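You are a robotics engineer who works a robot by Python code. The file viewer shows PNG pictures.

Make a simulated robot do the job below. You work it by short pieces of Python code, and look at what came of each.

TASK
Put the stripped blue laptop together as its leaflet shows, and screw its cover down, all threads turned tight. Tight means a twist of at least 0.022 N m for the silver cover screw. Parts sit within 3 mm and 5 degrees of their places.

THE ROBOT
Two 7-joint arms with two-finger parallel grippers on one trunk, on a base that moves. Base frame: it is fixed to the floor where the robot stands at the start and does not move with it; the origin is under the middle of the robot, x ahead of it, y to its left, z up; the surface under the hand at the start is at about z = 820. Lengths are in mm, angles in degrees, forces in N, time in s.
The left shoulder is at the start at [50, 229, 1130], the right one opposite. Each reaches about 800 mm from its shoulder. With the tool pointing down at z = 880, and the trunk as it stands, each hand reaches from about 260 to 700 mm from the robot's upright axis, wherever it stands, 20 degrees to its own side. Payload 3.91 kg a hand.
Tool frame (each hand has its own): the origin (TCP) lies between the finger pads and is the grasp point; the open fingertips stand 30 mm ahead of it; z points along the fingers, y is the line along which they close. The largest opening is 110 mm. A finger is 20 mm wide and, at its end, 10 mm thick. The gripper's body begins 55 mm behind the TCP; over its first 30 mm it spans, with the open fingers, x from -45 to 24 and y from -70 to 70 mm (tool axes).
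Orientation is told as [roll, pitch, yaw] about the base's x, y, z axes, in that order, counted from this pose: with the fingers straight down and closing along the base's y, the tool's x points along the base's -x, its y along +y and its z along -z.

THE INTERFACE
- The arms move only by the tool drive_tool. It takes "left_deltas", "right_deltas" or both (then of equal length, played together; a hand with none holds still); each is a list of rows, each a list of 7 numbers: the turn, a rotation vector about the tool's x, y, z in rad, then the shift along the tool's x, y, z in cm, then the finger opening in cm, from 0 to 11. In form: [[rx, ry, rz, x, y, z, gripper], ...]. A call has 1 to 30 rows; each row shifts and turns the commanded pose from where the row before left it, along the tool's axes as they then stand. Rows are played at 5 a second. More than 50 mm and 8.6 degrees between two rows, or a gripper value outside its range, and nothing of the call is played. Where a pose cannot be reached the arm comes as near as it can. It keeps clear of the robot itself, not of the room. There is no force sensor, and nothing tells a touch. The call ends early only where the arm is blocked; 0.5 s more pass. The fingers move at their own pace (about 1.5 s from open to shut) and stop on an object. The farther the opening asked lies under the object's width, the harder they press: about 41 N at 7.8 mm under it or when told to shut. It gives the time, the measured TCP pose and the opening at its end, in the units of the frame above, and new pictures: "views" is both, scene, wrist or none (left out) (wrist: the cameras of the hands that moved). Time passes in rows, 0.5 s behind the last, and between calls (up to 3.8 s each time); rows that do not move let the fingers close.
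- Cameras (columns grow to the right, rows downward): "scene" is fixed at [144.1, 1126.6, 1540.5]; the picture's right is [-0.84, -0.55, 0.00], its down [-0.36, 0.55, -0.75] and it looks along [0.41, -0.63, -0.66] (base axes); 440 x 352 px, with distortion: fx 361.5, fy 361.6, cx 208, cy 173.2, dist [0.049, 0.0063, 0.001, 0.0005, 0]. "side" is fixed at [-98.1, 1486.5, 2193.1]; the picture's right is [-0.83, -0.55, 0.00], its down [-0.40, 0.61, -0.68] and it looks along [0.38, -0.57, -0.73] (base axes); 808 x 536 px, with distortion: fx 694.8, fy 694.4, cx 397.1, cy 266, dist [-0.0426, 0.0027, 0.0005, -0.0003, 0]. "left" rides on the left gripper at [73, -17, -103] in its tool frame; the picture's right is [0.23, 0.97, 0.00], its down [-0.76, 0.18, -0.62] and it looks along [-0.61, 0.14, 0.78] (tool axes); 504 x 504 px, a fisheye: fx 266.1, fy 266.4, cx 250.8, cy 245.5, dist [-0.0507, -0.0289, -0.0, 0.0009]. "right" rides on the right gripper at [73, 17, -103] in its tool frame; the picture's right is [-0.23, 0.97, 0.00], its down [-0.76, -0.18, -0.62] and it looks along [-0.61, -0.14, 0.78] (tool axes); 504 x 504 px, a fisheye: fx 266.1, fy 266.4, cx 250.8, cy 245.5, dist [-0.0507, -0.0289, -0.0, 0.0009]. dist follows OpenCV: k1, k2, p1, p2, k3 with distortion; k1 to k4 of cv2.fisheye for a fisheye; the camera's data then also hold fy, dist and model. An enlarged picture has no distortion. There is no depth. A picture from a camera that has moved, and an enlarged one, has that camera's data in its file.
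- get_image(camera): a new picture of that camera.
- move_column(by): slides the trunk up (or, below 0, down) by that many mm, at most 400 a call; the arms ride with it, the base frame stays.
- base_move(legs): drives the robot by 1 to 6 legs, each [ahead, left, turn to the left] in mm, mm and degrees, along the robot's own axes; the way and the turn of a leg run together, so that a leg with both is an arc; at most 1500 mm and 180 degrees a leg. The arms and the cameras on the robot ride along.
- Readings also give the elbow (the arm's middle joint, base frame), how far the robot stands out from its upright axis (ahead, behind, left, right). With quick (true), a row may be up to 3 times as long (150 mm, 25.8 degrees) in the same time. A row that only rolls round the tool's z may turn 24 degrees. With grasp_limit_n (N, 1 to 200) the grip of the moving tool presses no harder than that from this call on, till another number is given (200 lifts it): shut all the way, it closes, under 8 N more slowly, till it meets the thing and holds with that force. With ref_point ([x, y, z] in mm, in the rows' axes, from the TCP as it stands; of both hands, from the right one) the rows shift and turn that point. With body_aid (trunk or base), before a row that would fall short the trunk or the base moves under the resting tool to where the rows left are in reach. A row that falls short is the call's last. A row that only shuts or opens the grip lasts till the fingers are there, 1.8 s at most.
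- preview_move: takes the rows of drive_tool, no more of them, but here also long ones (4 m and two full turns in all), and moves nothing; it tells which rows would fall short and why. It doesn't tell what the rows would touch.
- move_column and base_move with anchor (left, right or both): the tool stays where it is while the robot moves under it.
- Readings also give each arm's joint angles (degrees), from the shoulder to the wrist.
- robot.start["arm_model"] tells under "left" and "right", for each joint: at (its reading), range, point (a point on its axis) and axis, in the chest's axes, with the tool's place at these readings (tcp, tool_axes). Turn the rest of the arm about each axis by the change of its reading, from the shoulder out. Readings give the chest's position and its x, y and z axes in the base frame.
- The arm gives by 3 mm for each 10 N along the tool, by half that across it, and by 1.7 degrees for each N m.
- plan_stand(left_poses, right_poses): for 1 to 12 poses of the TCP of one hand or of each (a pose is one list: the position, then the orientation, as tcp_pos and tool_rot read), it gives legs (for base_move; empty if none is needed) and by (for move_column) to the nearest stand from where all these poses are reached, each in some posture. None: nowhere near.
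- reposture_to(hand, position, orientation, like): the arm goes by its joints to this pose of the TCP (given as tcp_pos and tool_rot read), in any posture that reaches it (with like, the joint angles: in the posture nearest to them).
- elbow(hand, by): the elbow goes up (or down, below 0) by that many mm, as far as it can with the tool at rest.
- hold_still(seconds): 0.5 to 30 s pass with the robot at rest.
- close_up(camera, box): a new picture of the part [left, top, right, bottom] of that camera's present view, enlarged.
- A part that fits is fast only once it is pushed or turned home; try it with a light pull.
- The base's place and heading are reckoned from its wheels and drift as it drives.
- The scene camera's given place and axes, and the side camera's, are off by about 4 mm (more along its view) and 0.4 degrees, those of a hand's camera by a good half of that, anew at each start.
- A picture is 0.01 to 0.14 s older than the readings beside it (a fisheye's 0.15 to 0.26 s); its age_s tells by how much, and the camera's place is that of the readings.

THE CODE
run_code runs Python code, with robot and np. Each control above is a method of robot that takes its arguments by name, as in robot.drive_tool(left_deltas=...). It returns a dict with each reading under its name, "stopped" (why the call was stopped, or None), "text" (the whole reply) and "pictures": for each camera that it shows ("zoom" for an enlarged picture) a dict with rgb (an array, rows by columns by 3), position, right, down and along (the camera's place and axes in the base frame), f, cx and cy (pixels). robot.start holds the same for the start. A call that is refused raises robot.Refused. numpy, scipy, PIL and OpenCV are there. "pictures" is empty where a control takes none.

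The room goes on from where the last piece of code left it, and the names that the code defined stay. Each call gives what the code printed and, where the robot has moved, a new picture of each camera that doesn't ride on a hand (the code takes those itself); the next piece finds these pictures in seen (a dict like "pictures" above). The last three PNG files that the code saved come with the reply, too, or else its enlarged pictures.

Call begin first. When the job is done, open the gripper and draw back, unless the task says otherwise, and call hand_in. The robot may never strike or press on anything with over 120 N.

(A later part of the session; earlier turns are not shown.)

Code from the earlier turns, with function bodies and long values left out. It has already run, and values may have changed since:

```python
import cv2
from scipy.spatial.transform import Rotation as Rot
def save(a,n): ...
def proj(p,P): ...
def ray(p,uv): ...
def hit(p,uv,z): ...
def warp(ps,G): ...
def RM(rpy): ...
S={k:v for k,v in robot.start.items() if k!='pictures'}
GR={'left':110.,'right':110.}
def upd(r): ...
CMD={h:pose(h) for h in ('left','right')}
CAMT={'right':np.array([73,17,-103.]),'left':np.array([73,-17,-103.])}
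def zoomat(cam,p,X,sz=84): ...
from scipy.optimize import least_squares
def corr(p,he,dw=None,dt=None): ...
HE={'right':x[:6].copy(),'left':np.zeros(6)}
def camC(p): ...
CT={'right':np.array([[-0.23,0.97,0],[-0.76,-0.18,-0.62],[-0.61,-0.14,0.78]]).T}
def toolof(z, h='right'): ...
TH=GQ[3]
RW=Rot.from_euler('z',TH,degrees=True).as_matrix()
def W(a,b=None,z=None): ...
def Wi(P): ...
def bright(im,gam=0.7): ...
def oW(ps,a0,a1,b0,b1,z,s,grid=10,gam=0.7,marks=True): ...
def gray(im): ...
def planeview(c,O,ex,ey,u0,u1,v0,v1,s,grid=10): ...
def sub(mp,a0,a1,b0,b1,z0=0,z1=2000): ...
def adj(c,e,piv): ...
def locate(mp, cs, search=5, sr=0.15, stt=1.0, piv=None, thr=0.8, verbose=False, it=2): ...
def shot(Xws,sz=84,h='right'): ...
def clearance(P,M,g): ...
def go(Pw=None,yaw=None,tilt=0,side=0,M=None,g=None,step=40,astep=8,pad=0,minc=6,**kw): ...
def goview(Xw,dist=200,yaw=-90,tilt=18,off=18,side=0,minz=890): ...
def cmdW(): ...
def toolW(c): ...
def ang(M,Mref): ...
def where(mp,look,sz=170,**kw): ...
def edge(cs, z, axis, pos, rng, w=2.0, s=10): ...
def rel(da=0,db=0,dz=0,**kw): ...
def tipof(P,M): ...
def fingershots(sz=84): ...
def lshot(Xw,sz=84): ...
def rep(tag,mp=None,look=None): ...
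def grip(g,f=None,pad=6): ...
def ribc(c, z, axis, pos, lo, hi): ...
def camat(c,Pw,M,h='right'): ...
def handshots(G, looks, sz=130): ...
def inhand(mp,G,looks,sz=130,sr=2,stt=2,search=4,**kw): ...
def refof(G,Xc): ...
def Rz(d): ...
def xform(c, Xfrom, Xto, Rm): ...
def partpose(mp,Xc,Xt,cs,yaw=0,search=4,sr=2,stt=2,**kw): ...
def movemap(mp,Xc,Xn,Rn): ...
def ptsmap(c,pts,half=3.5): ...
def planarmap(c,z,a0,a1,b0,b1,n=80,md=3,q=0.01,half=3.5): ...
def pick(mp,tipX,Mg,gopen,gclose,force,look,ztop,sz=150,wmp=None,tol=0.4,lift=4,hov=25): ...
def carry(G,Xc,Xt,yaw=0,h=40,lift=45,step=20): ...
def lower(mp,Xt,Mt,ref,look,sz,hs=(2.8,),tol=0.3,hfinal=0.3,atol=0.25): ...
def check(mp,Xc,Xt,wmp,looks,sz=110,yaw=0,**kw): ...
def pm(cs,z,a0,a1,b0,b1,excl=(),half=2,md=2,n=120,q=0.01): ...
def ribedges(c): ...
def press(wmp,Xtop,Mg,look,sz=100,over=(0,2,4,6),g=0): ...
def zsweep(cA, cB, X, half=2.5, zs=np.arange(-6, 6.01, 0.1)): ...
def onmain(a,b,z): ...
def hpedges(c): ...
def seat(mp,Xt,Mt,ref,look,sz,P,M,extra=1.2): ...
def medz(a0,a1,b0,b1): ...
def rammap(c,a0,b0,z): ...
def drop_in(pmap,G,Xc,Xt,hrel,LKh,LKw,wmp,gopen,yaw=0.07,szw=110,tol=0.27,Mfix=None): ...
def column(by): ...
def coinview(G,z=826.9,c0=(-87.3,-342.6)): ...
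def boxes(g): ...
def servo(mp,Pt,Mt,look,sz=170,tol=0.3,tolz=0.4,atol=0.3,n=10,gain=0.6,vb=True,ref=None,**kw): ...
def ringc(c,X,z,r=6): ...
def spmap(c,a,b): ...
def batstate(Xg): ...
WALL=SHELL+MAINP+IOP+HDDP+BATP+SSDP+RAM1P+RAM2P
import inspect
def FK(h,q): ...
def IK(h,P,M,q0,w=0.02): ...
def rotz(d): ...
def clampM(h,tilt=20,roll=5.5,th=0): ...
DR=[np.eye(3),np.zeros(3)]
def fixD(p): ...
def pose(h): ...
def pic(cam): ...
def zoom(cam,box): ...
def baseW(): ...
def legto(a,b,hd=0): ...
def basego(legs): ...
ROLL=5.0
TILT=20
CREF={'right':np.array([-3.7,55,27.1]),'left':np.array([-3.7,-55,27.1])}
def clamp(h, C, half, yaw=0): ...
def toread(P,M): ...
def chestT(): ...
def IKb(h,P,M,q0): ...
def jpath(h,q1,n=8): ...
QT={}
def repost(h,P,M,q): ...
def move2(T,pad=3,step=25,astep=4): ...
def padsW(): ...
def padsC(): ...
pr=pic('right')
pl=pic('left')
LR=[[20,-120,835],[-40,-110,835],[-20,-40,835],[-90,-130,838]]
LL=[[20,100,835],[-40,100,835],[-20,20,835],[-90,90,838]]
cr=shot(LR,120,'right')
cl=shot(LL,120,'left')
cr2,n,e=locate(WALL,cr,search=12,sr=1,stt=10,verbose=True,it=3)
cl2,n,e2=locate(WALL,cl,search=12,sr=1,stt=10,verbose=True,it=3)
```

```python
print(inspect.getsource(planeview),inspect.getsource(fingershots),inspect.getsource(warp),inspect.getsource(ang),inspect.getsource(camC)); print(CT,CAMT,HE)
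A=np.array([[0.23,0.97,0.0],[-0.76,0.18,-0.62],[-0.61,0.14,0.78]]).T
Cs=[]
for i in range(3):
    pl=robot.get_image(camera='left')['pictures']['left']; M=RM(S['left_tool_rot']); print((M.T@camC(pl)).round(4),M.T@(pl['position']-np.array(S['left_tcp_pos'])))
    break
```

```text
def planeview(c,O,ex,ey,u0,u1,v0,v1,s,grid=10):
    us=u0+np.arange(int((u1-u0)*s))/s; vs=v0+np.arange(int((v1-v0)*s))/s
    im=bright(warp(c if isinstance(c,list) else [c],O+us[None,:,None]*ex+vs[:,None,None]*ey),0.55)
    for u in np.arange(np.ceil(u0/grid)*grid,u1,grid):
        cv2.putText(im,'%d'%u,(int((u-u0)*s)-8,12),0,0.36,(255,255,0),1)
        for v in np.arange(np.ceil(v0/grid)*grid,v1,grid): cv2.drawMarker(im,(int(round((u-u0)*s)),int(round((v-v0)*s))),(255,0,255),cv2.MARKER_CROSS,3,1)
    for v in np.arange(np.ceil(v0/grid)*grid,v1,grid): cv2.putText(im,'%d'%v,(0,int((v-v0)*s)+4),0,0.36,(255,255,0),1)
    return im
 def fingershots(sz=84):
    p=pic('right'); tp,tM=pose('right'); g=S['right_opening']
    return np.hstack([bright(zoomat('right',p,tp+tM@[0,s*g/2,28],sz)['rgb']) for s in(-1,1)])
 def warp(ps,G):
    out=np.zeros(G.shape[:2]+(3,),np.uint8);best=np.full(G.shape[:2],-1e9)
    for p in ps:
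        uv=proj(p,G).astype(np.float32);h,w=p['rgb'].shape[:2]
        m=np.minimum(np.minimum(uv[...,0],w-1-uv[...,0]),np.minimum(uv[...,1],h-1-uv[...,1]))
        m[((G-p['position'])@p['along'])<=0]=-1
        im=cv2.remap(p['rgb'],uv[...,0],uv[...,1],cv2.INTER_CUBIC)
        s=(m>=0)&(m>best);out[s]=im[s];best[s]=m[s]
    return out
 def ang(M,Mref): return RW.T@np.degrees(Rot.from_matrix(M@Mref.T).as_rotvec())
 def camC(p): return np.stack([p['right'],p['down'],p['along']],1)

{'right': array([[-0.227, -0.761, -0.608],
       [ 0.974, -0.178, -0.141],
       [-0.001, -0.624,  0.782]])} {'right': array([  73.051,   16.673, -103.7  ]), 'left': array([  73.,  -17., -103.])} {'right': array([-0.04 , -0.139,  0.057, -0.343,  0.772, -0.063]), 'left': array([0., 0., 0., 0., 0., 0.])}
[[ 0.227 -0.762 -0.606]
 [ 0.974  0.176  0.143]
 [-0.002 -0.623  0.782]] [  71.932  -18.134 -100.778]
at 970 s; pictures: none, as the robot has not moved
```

```python
for k in range(2):
    upd(robot.hold_still(seconds=0.5))
    for h in('left','right'):
        p=robot.get_image(camera=h)['pictures'][h]; M=RM(S[h+'_tool_rot']); print(h,M.T@(p['position']-np.array(S[h+'_tcp_pos'])),S[h+'_tcp_pos'],S[h+'_opening'])
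CT['left']=CT['right']*np.array([[-1,1,1],[1,-1,-1],[-1,1,1]]); print(CT['left'],np.linalg.det(CT['left']))
def toolshots(h,pts,sz=84):
    p=pic(h); P,M=toolof(corr(p,HE[h]),h); out=[]
    for X in pts:
        z=corr(zoomat(h,p,P+M@np.array(X,float),sz),HE[h]); q=dict(z); q['position']=M.T@(z['position']-P)
        for k in('right','down','along'): q[k]=M.T@z[k]
        out.append(q)
    return out
PTS=[[0,55,15],[0,-55,15],[0,55,-25],[0,-55,-25],[24,45,-62],[24,-45,-62],[24,25,-62],[24,-25,-62]]
TS={h:toolshots(h,PTS) for h in('left','right')}
ims=[]
for h in('left','right'):
    ims.append(np.hstack([planeview(TS[h],np.array([0,s*55.,0]),np.array([1.,0,0]),np.array([0,0,1.]),-20,20,-30,38,7) for s in(1,-1)]))
save(np.hstack(ims),'pads.png')
save(np.vstack([planeview(TS[h],np.array([24,0,0.]),np.array([0,1.,0]),np.array([0,0,1.]),-75,75,-80,-45,8) for h in('left','right')]),'body.png')
```

```text
left [  71.932  -17.958 -100.81 ] [478.8, 795.3, 918.2] 110.2
right [  72.42    16.275 -103.136] [493.1, 574.0, 917.0] 109.6
left [  71.965  -18.036 -100.741] [478.9, 795.3, 918.2] 110.2
right [  72.42    16.275 -103.136] [493.1, 574.0, 917.0] 109.6
[[ 0.227 -0.761 -0.608]
 [ 0.974  0.178  0.141]
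 [ 0.001 -0.624  0.782]] 1.0000000000000002
at 972 s; pictures: scene, side, pads.png, body.png
```

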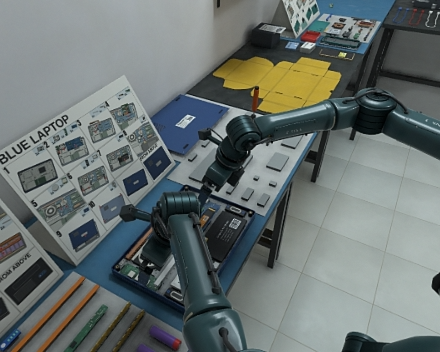

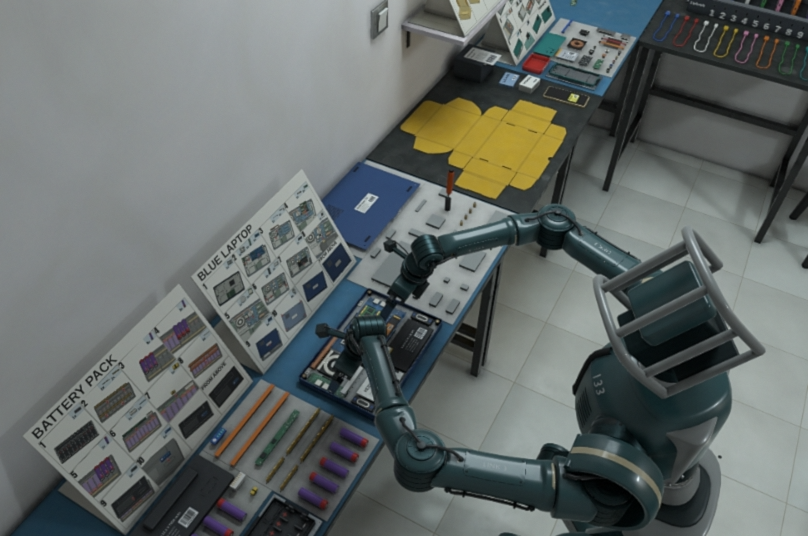

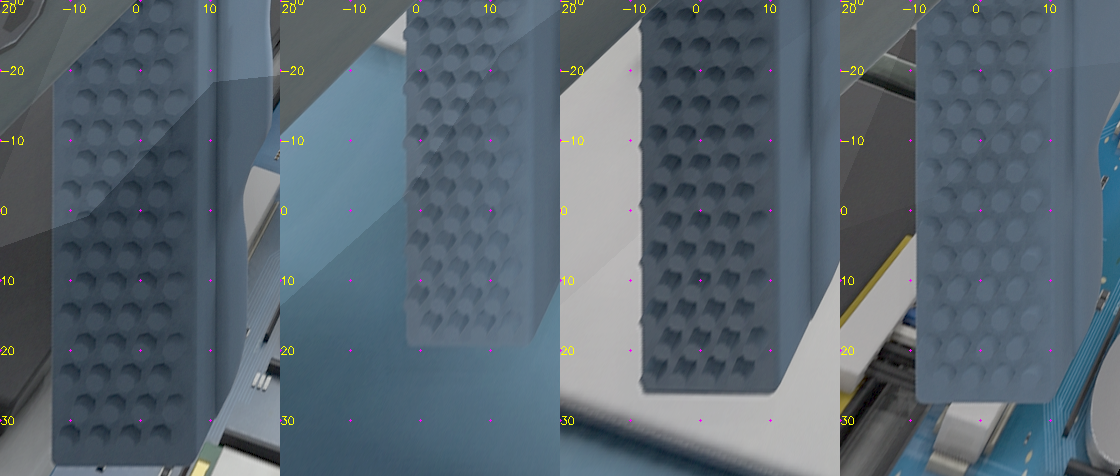

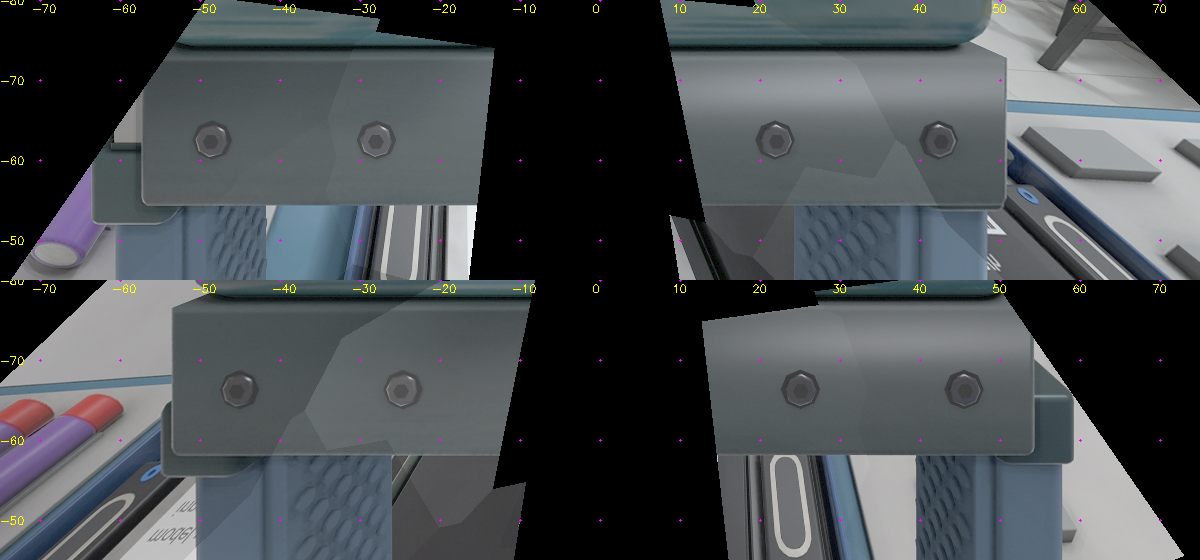

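```python
cR=TS['right'][0]['position']; cL=TS['left'][0]['position']; print(cR,cL)
def ext(c,X,y): X=np.array(X,float); return c+(X-c)*(y-c[1])/(X[1]-c[1])
Xt=[np.array([24,y,-66.4]) for y in(-45.1,-24.8,25.1,45.4)]+[ext(cR,[-8.3,55,26.0],56.05),ext(cR,[-9.1,-55,27.4],-56.05)]
Xo=[np.array([24,y,-62.6]) for y in(-48.4,-27.9,21.9,42.4)]+[np.array([-12.7,55,36.5]),np.array([-1.9,-55,19.4])]
print(np.round(Xt,1))
def rs(he):
    C=CT['left']; pos=CAMT['left']+C@he[3:]; Rr=C@Rot.from_rotvec(np.radians(he[:3])).as_matrix()@C.T
    o=[]
    for a,b in zip(Xt,Xo):
        d=Rr@(b-cL); d/=np.linalg.norm(d); o.append(np.cross(d,a-pos))
    return np.r_[np.ravel(o)/0.15,he[:3]/0.3]
s=least_squares(rs,np.zeros(6)); print(s.x.round(2),(rs(s.x)[:18]*0.15).round(2))
HE['left']=s.x
def both(search=5,sr=0.4,stt=3):
    out={}
    for h,L in(('right',LR),('left',LL)):
        c,n,e=locate(WALL,shot(L,120,h),search=search,sr=sr,stt=stt,verbose=True,it=2)
        P,M=toolof(c[0],h); print(h,Wi(P+M@CREF[h]).round(2),'read',padsW()[h].round(2),'dang',ang(M,pose(h)[1]).round(2)); out[h]=(P,M,c)
    return out
B=both(8)
save(oW(B['right'][2]+B['left'][2],-120,80,-200,170,835,4,grid=20),'o.png')
```

```text
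[  72.584   16.211 -104.233] [  72.999  -17.005 -103.024]
[[ 24.  -45.1 -66.4]
 [ 24.  -24.8 -66.4]
 [ 24.   25.1 -66.4]
 [ 24.   45.4 -66.4]
 [-10.5  56.   29.5]
 [-10.3 -56.   29.3]]
[ 0.1  -0.04 -0.05  3.1   3.09 -2.37] [-0.03  0.04 -0.01  0.07  0.02  0.09 -0.1  -0.04 -0.08 -0.06 -0.06  0.01  0.17  0.06  0.07 -0.11 -0.04 -0.08]
locate n 227 of 315 med 0.104 e [-0.11  0.09  0.31  2.61  1.67  0.32]
right [ -46.24 -175.15  885.3 ] read [ -48.32 -176.76  885.59] dang [-0.05  0.16  0.41]
locate n 218 of 248 med 0.047 e [-0.14  0.19  0.3   1.23  1.33  0.87]
left [-46.45 151.25 884.92] read [-46.88 149.83 886.61] dang [-0.16  0.19  0.38]
at 972 s; pictures: o.png
```

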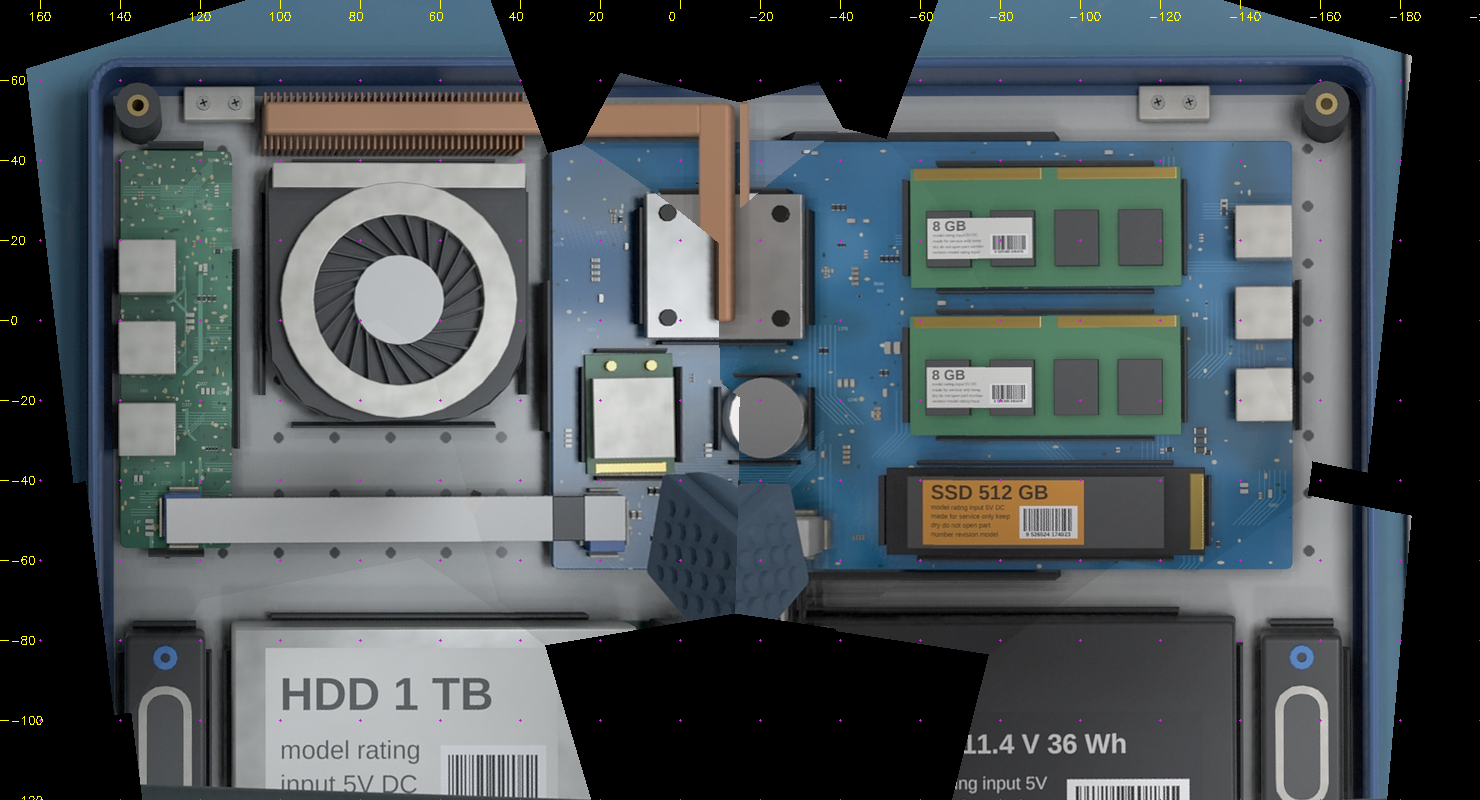

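```python
def applyD(dyaw,dW,piv):
    # rotate the reading frame by dyaw about piv (W) and shift it by dW
    Rr=rotz(dyaw); pv=W(piv); t=pv-Rr@pv+RW@np.array([dW[0],dW[1],0.])
    DR[0],DR[1]=Rr@DR[0],Rr@DR[1]+t
    for h in CMD: CMD[h]=(Rr@CMD[h][0]+t,Rr@CMD[h][1])
applyD(0.33,[1.3,1.5],[-47,-13,0])
OR=[[-10,-235,832],[75,-235,832],[-60,-250,832]]; OL=[[30,215,828],[-30,215,828],[90,215,828]]
def regshots(h,L,Oo,sz=120):
    cs=shot(L+Oo,sz,h); c,n,e=locate(WALL,cs,search=4,sr=0.4,stt=3,verbose=True)
    P,M=toolof(c[0],h); print(h,Wi(P+M@CREF[h]).round(2),'read',padsW()[h].round(2),'dang',ang(M,pose(h)[1]).round(2))
    return c
V1={'right':regshots('right',LR,OR),'left':regshots('left',LL,OL)}
move2({h:clamp(h,[-47.2,-12.9,885],162) for h in('right','left')})
column(-32)
V2={'right':regshots('right',LR,OR),'left':regshots('left',LL,OL)}
save(np.hstack([oW(V2['left'],-100,120,140,280,828,4,grid=20),oW(V2['right'],-100,120,-320,-160,832.6,4,grid=20)]),'o.png')
save(np.hstack([oW(V1['left'],-100,120,140,280,828,4,grid=20),oW(V1['right'],-100,120,-320,-160,832.6,4,grid=20)]),'o1.png')
```

```text
locate n 227 of 304 med 0.091 e [-0.16  0.03 -0.02  0.41  0.    0.55]
right [ -46.31 -175.15  885.53] read [ -46.08 -175.26  885.59] dang [-0.11  0.1   0.08]
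locate n 227 of 260 med 0.046 e [-0.13  0.21 -0.02  0.84 -0.44  0.95]
left [-46.49 151.21 885.01] read [-46.52 151.33 886.61] dang [-0.14  0.2   0.06]
[-141.8, 638.3, 1060.6] [-281.0, 222.0]
locate n 196 of 282 med 0.105 e [-0.09 -0.1  -0.08 -0.36  0.63 -0.53]
right [ -47.52 -174.84  853.41] read [ -45.52 -174.16  854.78] dang [-0.08 -0.07 -0.02]
locate n 196 of 228 med 0.064 e [-0.14  0.13 -0.07  0.17  0.13 -0.37]
left [-46.42 148.74 851.04] read [-47.33 149.6  851.02] dang [-0.09  0.14  0.09]
at 974 s; pictures: scene, side, o.png, o1.png
```

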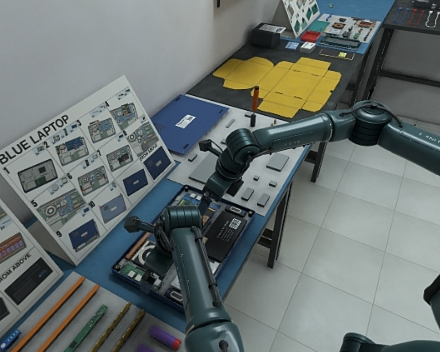

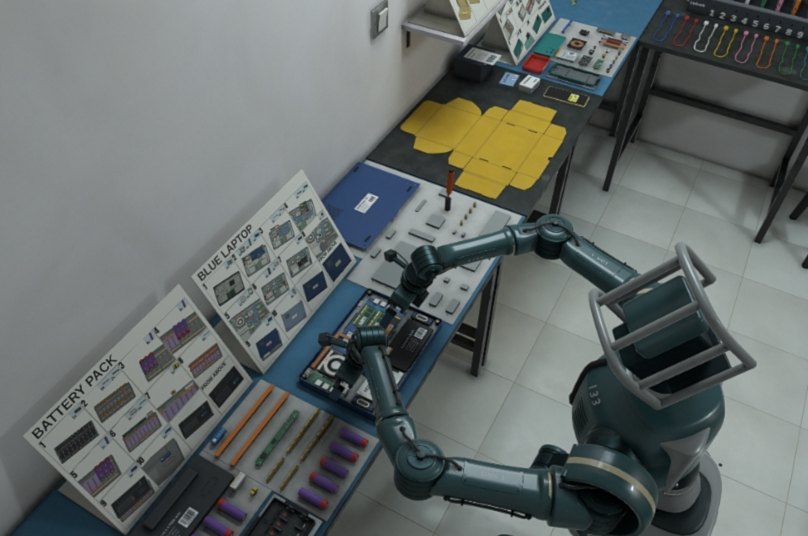

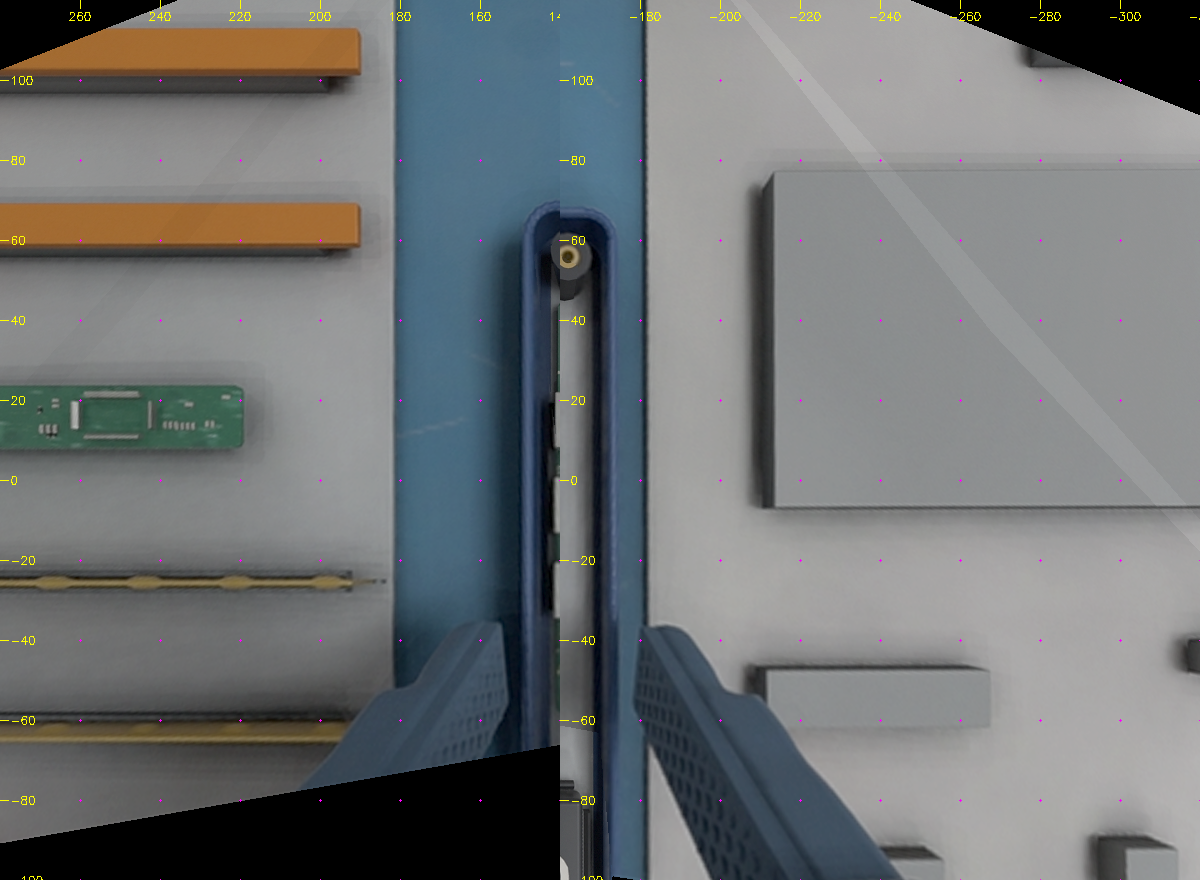

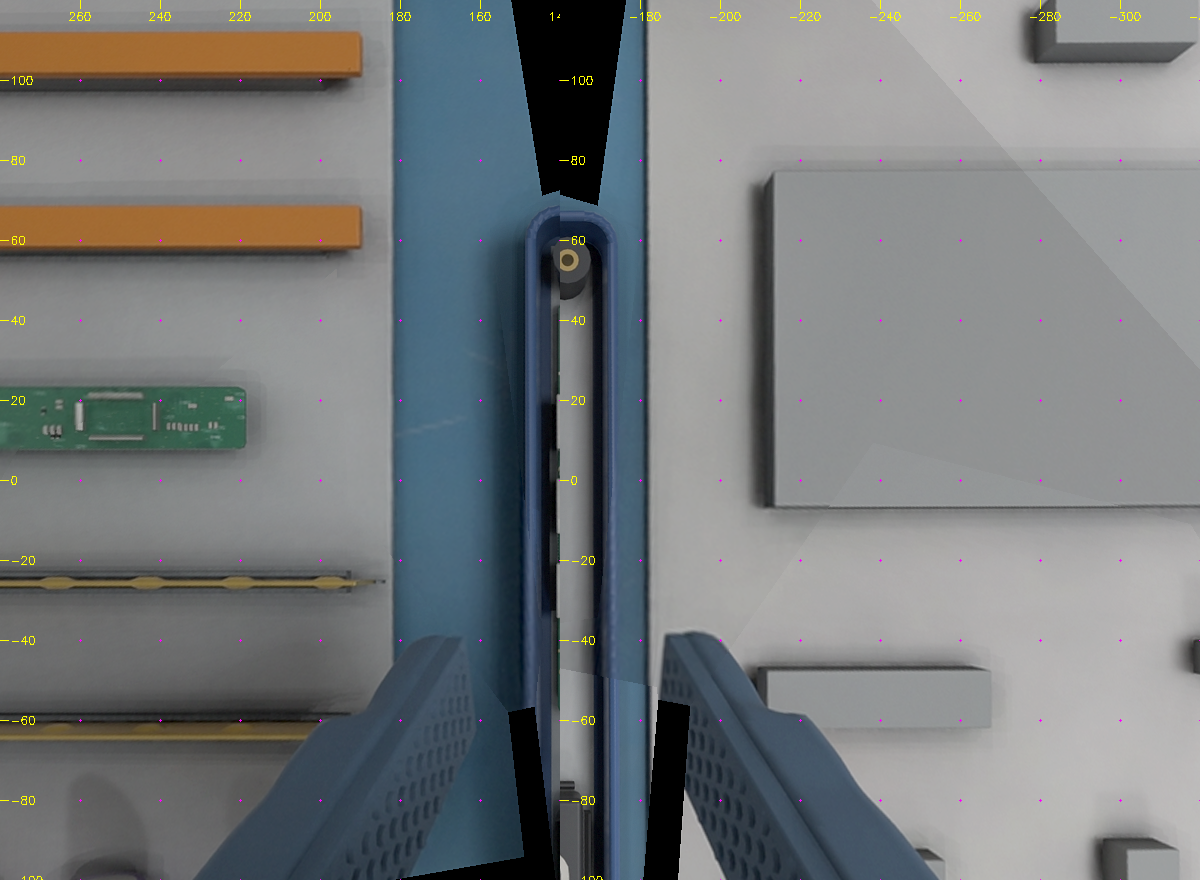

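```python
def bestc(cs,X):
    return max(cs,key=lambda c:(lambda uv:min(uv.min(),(504-uv).min()))(proj(c,W(X))))
def mk(cs,Xs,half=3.5):
    out=[]
    for X in Xs: out+=ptsmap(bestc(cs,X),[np.array(X,float)],half)
    return out
MRT=mk(V2['right'],[[a,b,832.6] for a,b in[(77,-213.5),(-6.5,-213.5),(-47,-211.5),(-47,-267.5),(-61.5,-267.5),(-92,-255),(-91.5,-301.5),(-91.5,-314),(-41,-319),(104,-279)]])
MLT=pm(V2['left'][4:],834.2,7,24,218,275,half=2.5,md=3,n=25)+mk(V2['left'],[[69,190,834],[58.5,190,834],[113,190,834],[101.5,190,834]])+mk(V2['left'],[[-25.3,b,832.8] for b in(198,221,244,267)],6)
print(len(MRT),len(MLT))
for h,m in(('right',MRT),('left',MLT)):
    c,n,e=locate(m,V1[h][4:],search=4,sr=0.15,stt=3,verbose=True); print((Wi(c[0]['position'])-Wi(V1[h][0]['position'])).round(2))
column(190)
print(padsW(),S['chest position'])
```

```text
9 33
locate n 16 of 18 med 0.093 e [-0.1  -0.01 -0.04 -0.    0.28 -0.6 ]
[ 0.02  0.28 -0.6 ]
locate n 82 of 91 med 0.083 e [ 0.06  0.06 -0.03  0.18 -0.26  0.2 ]
[ 0.16 -0.27  0.2 ]
[-140.3, 638.5, 1251.2] [-471.0, 32.0]
{'right': array([ -45.963, -173.234, 1041.878]), 'left': array([ -46.521,  148.246, 1041.218])} [-140.3, 638.5, 1251.2]
at 978 s; pictures: scene, side
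```

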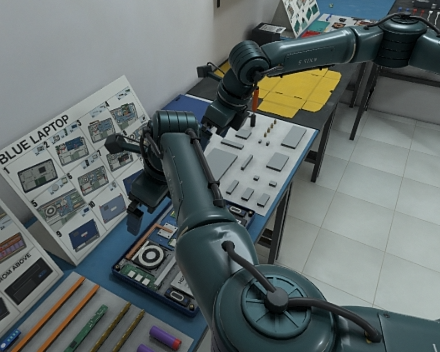

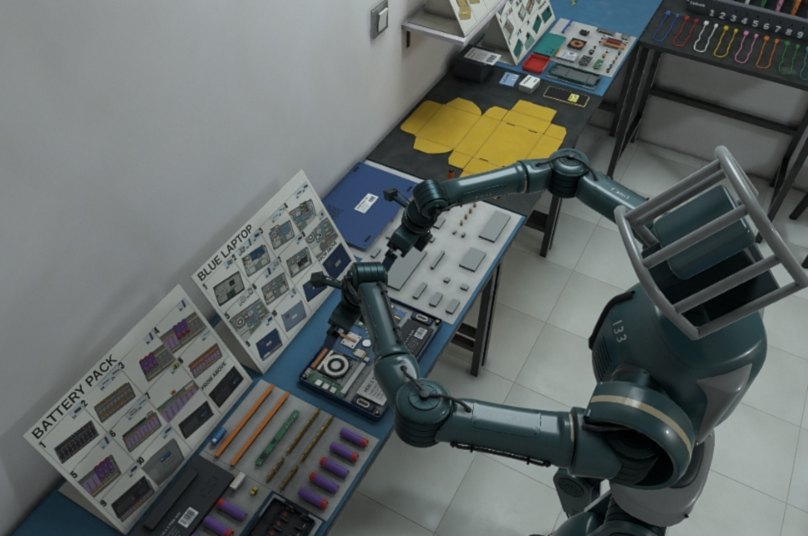

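```python
basego([legto(-680,-456)])
basego([legto(-510,-456)])
print(padsW())
pr=pic('right'); pl=pic('left')
save(np.hstack([cv2.resize(bright(p['rgb'],0.75),None,fx=1.6,fy=1.6) for p in(pl,pr)]),'both.png')
cl=shot([[70,-240,832],[0,-240,832],[140,-320,832],[70,-380,832],[240,-320,834],[330,-320,834]],110,'left')
c,n,e=locate(MRT,cl,search=10,sr=0.3,stt=10,verbose=True,it=3,thr=0.7)
save(oW(cl,-60,380,-460,-180,832.6,2.5,grid=20),'o.png')
```

```text
base (array([-679.195, -465.471]), np.float64(0.12182521132690116)) None
base (array([-506.837, -456.609]), np.float64(0.021825211326901517)) None
{'right': array([ 123.844, -620.372, 1043.891]), 'left': array([ 126.954, -295.663, 1041.577])}
locate n 2 of 2 med 0.032 e [ 0.02  0.03 -0.   -4.07  3.44  2.64]
at 985 s; pictures: scene, side, both.png, o.png
```

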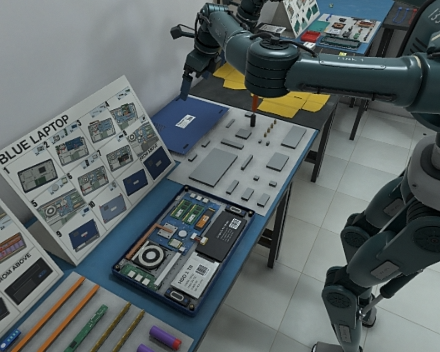

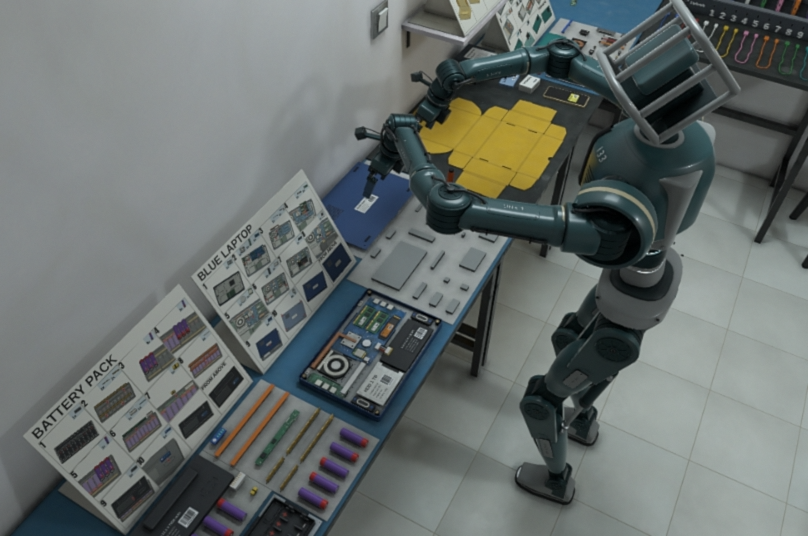

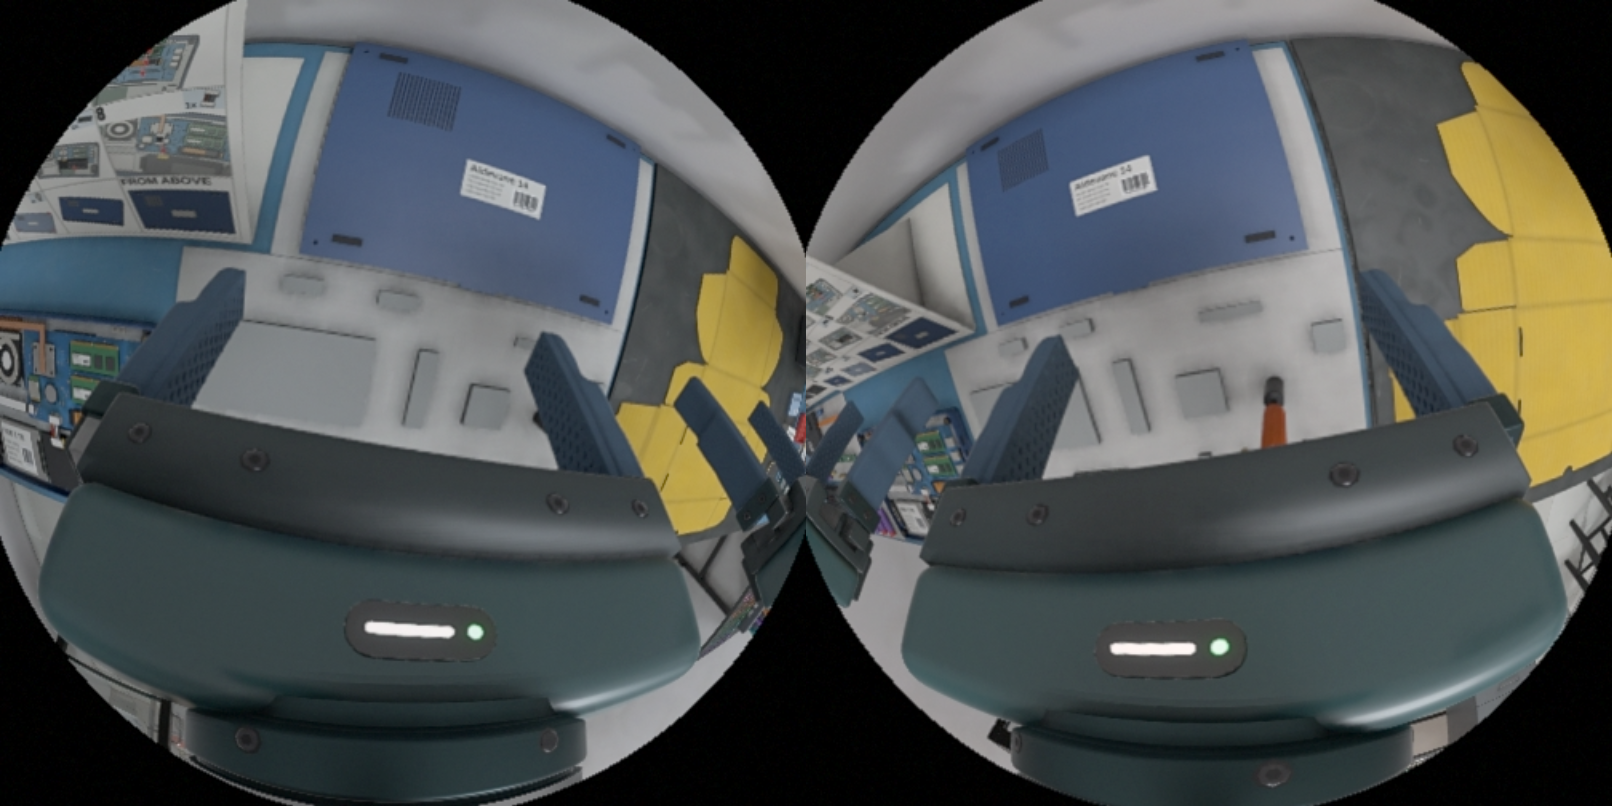

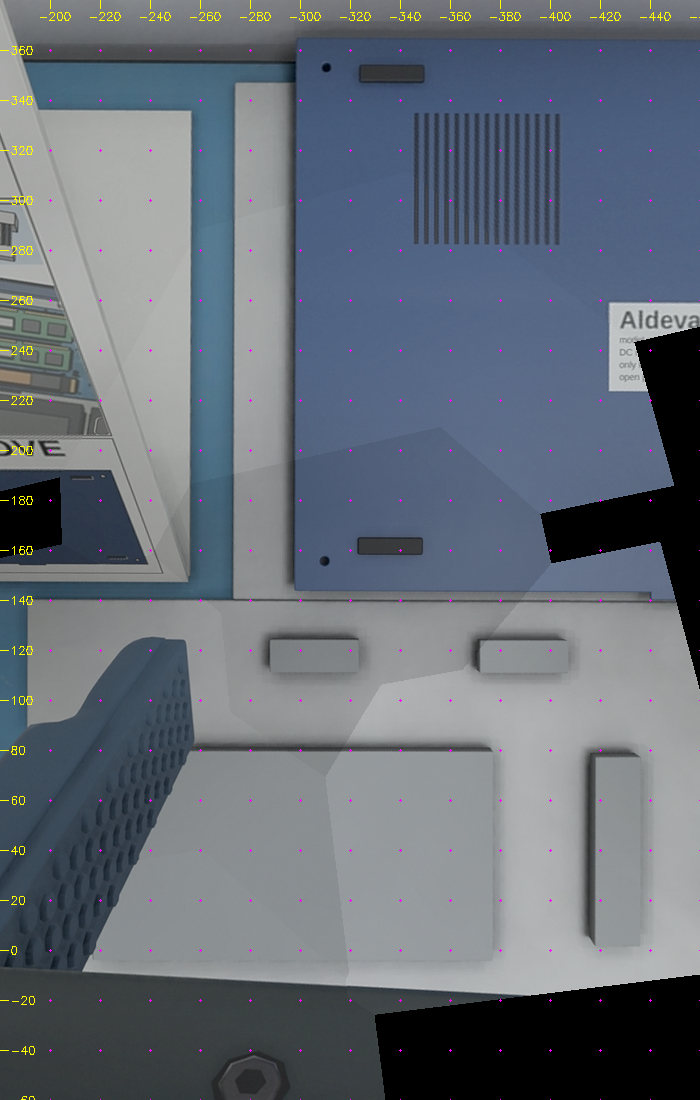

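```python
applyD(0,[-2.5,3.5],[100,-300,0])
H0=np.array([[350.5,-307,834.3],[153.5,-306,834.3],[350.5,-603,834.3],[153.5,-602,834.3]])
HS={h:shot(list(H0),84,h) for h in('left','right')}
save(np.vstack([np.hstack([oW(c,X[0]-18,X[0]+18,X[1]-18,X[1]+18,834.3,9,grid=10) for c,X in zip(HS[h],H0)]) for h in HS]),'holes.png')
```

```text
at 985 s; pictures: holes.png
```

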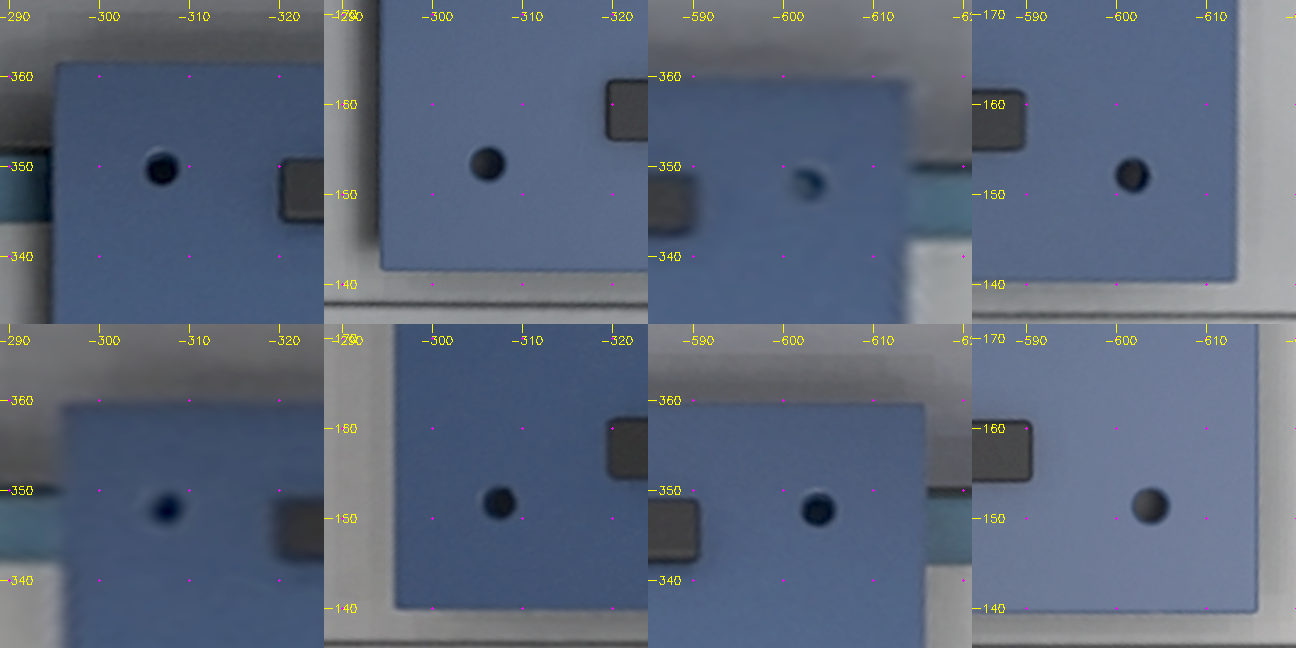

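```python
COVC=np.array([250.4,-454.9,834.3]); HN=COVC+np.array([[98,148,0],[-98,148,0],[98,-148,0],[-98,-148,0]])
obs={'left':[(349.9,-306.9),(153.4,-306.1),(348.2,-602.5),(152.1,-601.8)],'right':[(348.2,-307.2),(151.7,-307.4),(348.0,-603.9),(151.4,-603.7)]}
CV={}
for h in obs:
    cs=HS[h]+shot([COVC+[-10,15,0],COVC+[-10,-15,0],COVC+[55,85,0]],84,h); piv=cs[0]['position']
    U=[proj(c,W(a,b,834.3)) for c,(a,b) in zip(cs,obs[h])]
    wt=[1,1,.4,1] if h=='left' else [.4,1,1,1]
    def rs(e): return np.r_[np.concatenate([w*np.cross(ray(adj(c,e,piv),u),W(X)-adj(c,e,piv)['position']) for c,u,X,w in zip(cs,U,HN,wt)])/0.12,e[:3]/0.25,e[3:]/3]
    s=least_squares(rs,np.zeros(6)); print(h,s.x.round(2),np.abs(s.fun[:12]).max()*0.12)
    CV[h]=[adj(c,s.x,piv) for c in cs]
save(np.vstack([oW(CV[h][4:6],215,265,-500,-410,834.3,10,grid=10) for h in CV]),'label.png')
LAB=pm(CV['right'][4:6],834.3,219,259,-492,-418,half=3,md=3,n=60)
print(len(LAB)); c,n,e=locate(LAB,CV['left'][4:6],search=3,sr=0.01,stt=2,verbose=True)
basego([legto(-388,-455)])
print(padsW())
```

```text
left [-0.22  0.04  0.24 -0.6   0.5  -0.67] 0.08318089867133267
right [ 0.05  0.12  0.06  1.68  0.53 -0.63] 0.028671834883039083
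60
locate n 120 of 120 med 0.073 e [-0.    0.    0.   -0.08  0.15  0.21]
base (array([-389.373, -457.624]), np.float64(-0.17817478867309822)) None
{'right': array([ 241.787, -620.705, 1044.064]), 'left': array([ 245.61 , -296.321, 1040.504])}
at 987 s; pictures: scene, side, label.png
```

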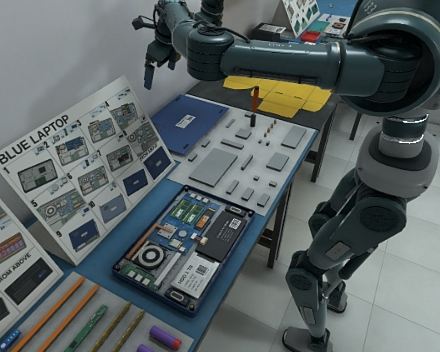

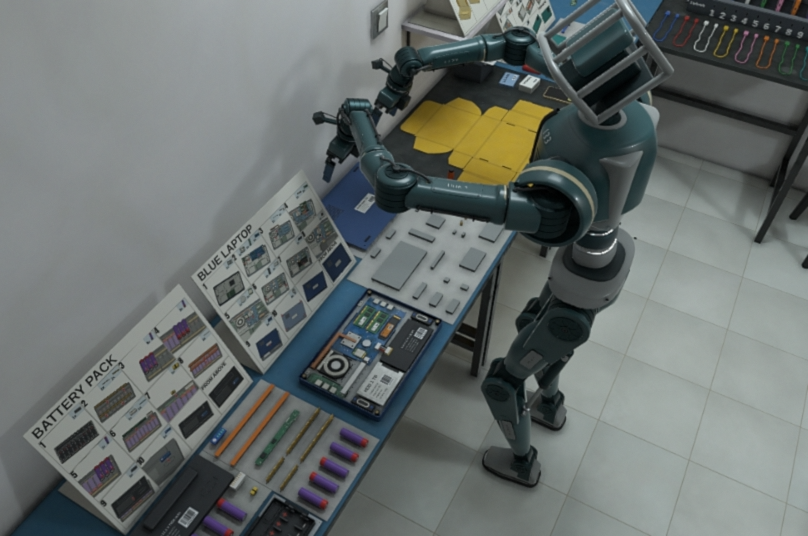

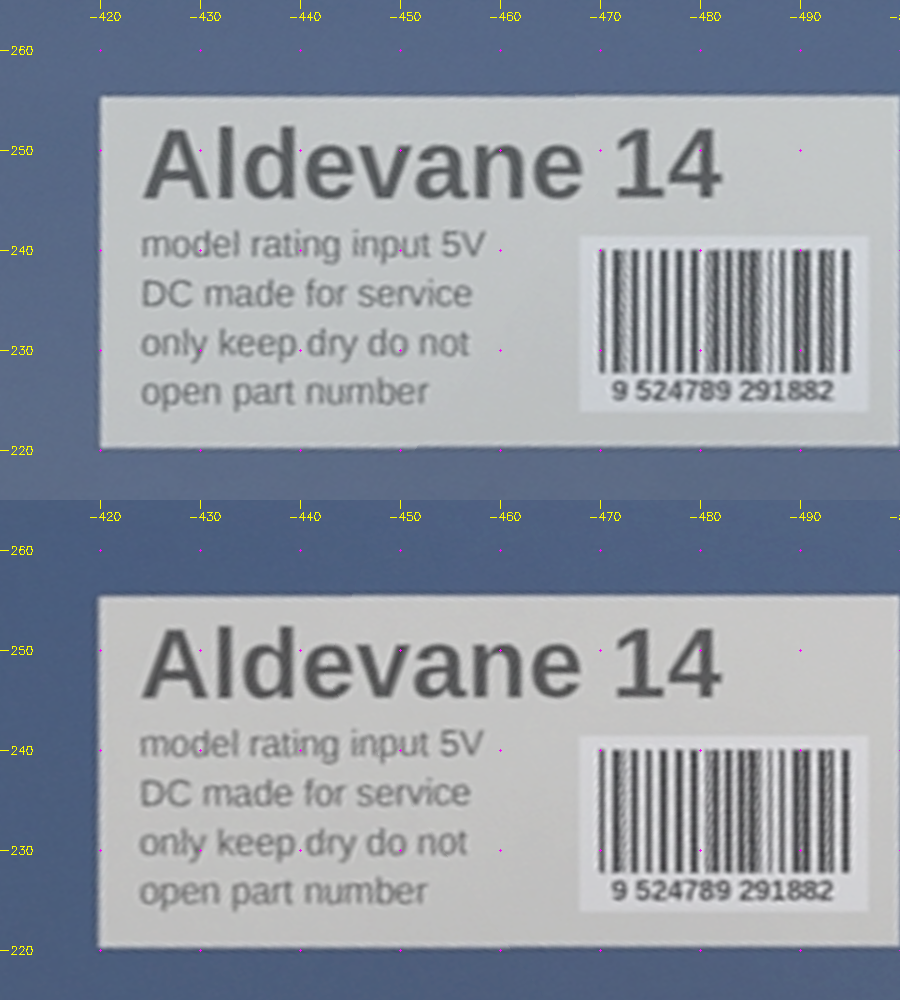

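```python
COV=LAB+mk(CV['left'][:1],[HN[0]],4)+mk(CV['right'][2:3],[HN[2]],4)+mk(CV['left'][1:2],[HN[1]],4)+mk(CV['right'][3:4],[HN[3]],4)
LC={'left':[COVC+[-12,15,0],HN[0]+[0,-15,0]],'right':[COVC+[-12,-25,0],HN[2]+[0,15,0]]}
def covloc(search=4,vb=True,off=np.zeros(3),sr=0.2):
    out={}
    for h in('right','left'):
        c,n,e=locate(COV,shot([X+off for X in LC[h]],100,h),search=search,sr=sr,stt=5,verbose=vb,it=2,thr=0.75)
        P,M=toolof(c[0],h); E=Wi(P+M@CREF[h]); print(h,'pad rel. cover',(E-COVC).round(2),'read',(padsW()[h]-COVC).round(2),'cmd',(padsC()[h]-COVC).round(2),'dang',ang(M,clampM(h,TILT,ROLL,TH)).round(2)); out[h]=(E,M,c)
    return out
move2({h:clamp(h,[COVC[0],COVC[1],1040],164) for h in('right','left')})
column(-100)
L=covloc(8)
z=zoom('side',[430,230,650,420]); save(bright(z['rgb'],0.6),'k1.png')
z=zoom('scene',[230,130,440,330]); save(bright(z['rgb'],0.6),'k2.png')
```

```text
[180.3, 217.5, 1151.8] [-371.0, 132.0]
locate n 36 of 36 med 0.008 e [ 0.03  0.03  0.11  3.57  2.74 -1.14]
right pad rel. cover [   1.22 -162.39  104.68] read [   0.19 -163.94  104.45] cmd [   0.19 -163.94  104.45] dang [0.14 0.04 0.06]
locate n 44 of 44 med 0.011 e [-0.17 -0.01  0.33  0.5   2.62 -1.04]
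left pad rel. cover [  0.16 165.36 106.01] read [ -0.81 162.98 106.4 ] cmd [ -0.81 162.98 106.4 ] dang [-0.17 -0.08  0.28]
at 991 s; pictures: scene, side, k1.png, k2.png
```

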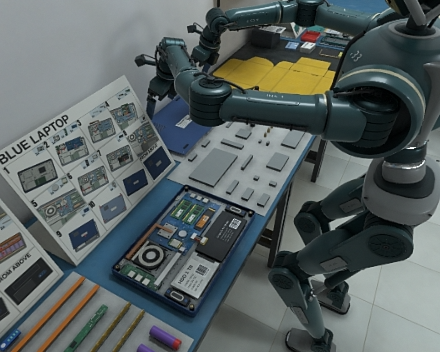

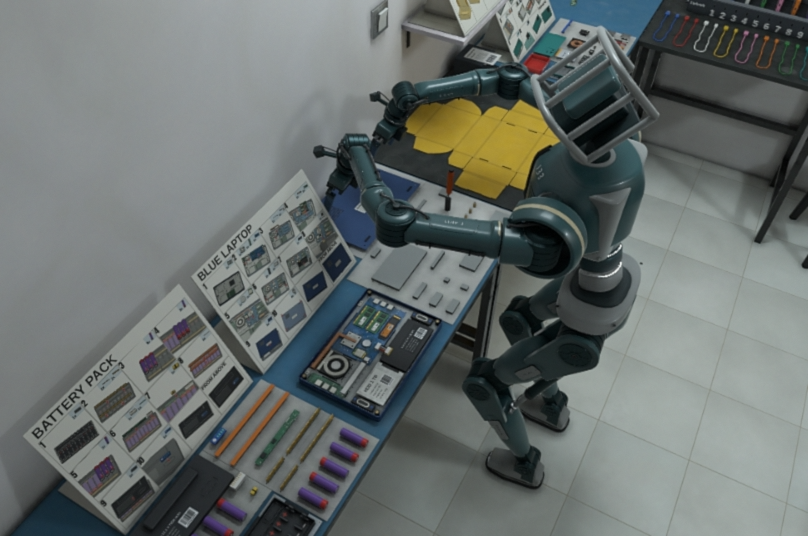

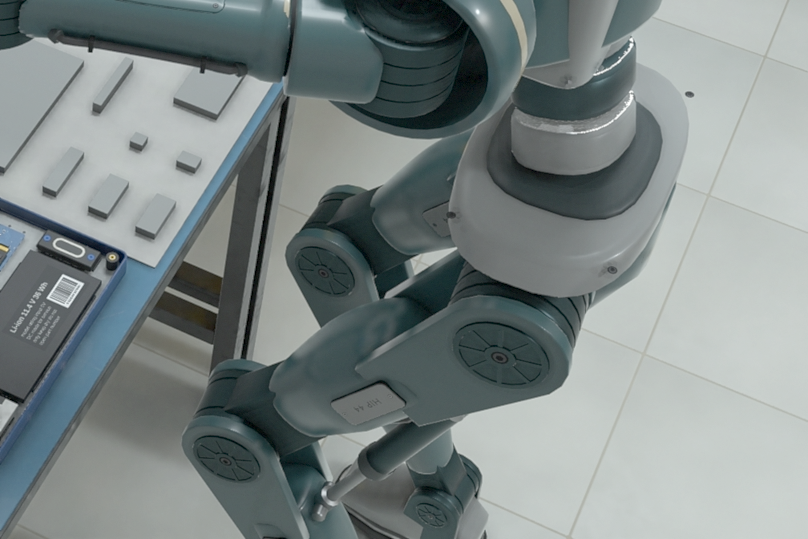

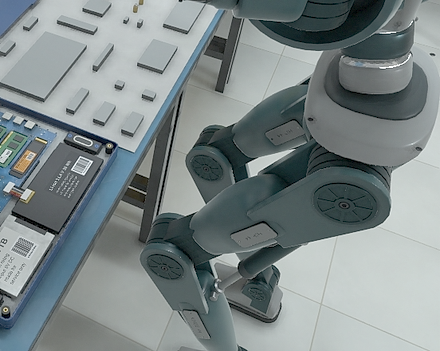

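```python
z1=zoom('side',[430,230,650,420]); z2=zoom('scene',[230,130,440,330])
def tri2(u1,u2):
    A=np.zeros((3,3));b=np.zeros(3)
    for c,u in((z1,u1),(z2,u2)):
        d=ray(c,np.array(u,float)); d/=np.linalg.norm(d); Pm=np.eye(3)-np.outer(d,d); A+=Pm; b+=Pm@c['position']
    return Wi(np.linalg.solve(A,b)).round(0)
print('right knee inner disc',tri2((322,272),(205,166)),'left knee outer disc',tri2((227,461),(164,270)),'left hip',tri2((499,357),(345,205)))
print('leg foot',Wi(hit(z2,np.array([145,245.]),0)).round(0), baseW())
applyD(0.15,[1.0,2.0],COVC)
```

```text
right knee inner disc [-247. -472.  533.] left knee outer disc [-261. -193.  551.] left hip [-472. -238.  817.]
leg foot [-131. -597.    0.] (array([-389.373, -457.624]), np.float64(-0.17817478867309822))
at 991 s; pictures: 3005_zoom.png, 3006_zoom.png
```

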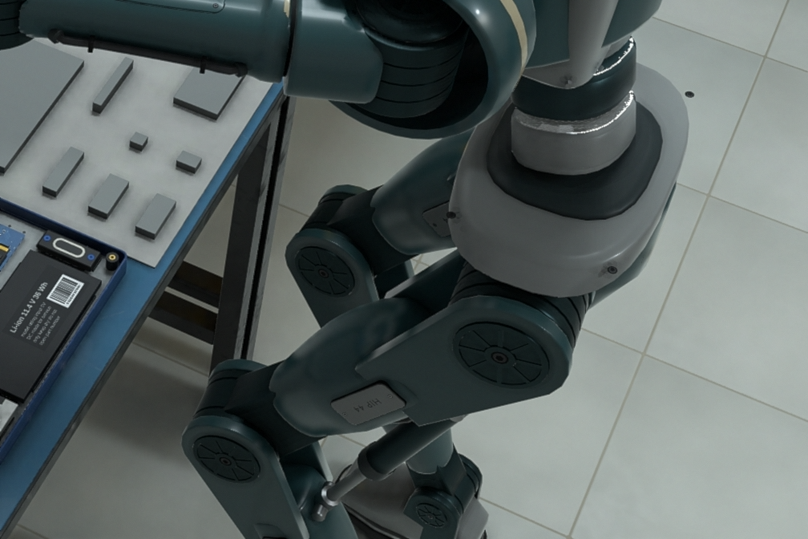

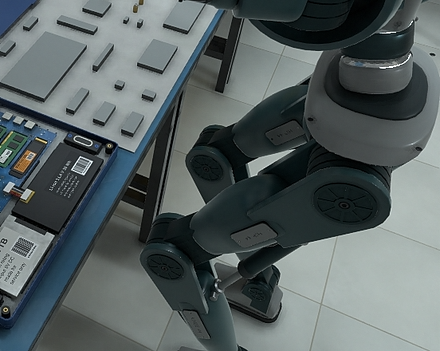

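```python
move2({h:clamp(h,[COVC[0],COVC[1],880],164) for h in('right','left')})
print(S['chest position'])
column(-30)
L=covloc(4)
print(S['right_joint angles'],S['left_joint angles'])
def padshots(sz=84):
    ims=[]
    for h in('left','right'):
        p=pic(h); P,M=toolof(corr(p,HE[h]),h); ims.append(bright(zoomat(h,p,P+M@CREF[h],sz)['rgb'],0.6))
    return np.hstack(ims)
save(padshots(),'pads.png')
pr=pic('right'); pl=pic('left')
save(np.hstack([cv2.resize(bright(p['rgb'],0.75),None,fx=1.6,fy=1.6) for p in(pl,pr)]),'both.png')
```

```text
[180.2, 217.5, 1151.8]
[179.1, 216.0, 1119.8] [-341.0, 162.0]
locate n 22 of 22 med 0.011 e [ 0.01  0.02  0.06  1.24 -0.76 -0.36]
right pad rel. cover [   0.48 -164.1    16.08] read [  -0.93 -162.87   17.17] cmd [  -0.93 -162.87   17.17] dang [ 0.32 -0.39  0.06]
locate n 20 of 20 med 0.011 e [-0.06 -0.06  0.16  0.23 -0.02 -0.15]
left pad rel. cover [ -0.18 164.27  15.  ] read [ -0.43 164.38  15.09] cmd [ -0.43 164.38  15.09] dang [-0.12 -0.12  0.28]
[86.4, 21.5, -95.2, 66.8, -102.4, 65.1, 49.6] [86.7, 21.9, -96.0, 67.0, 78.0, -64.9, -130.1]
at 994 s; pictures: scene, side, pads.png, both.png
```

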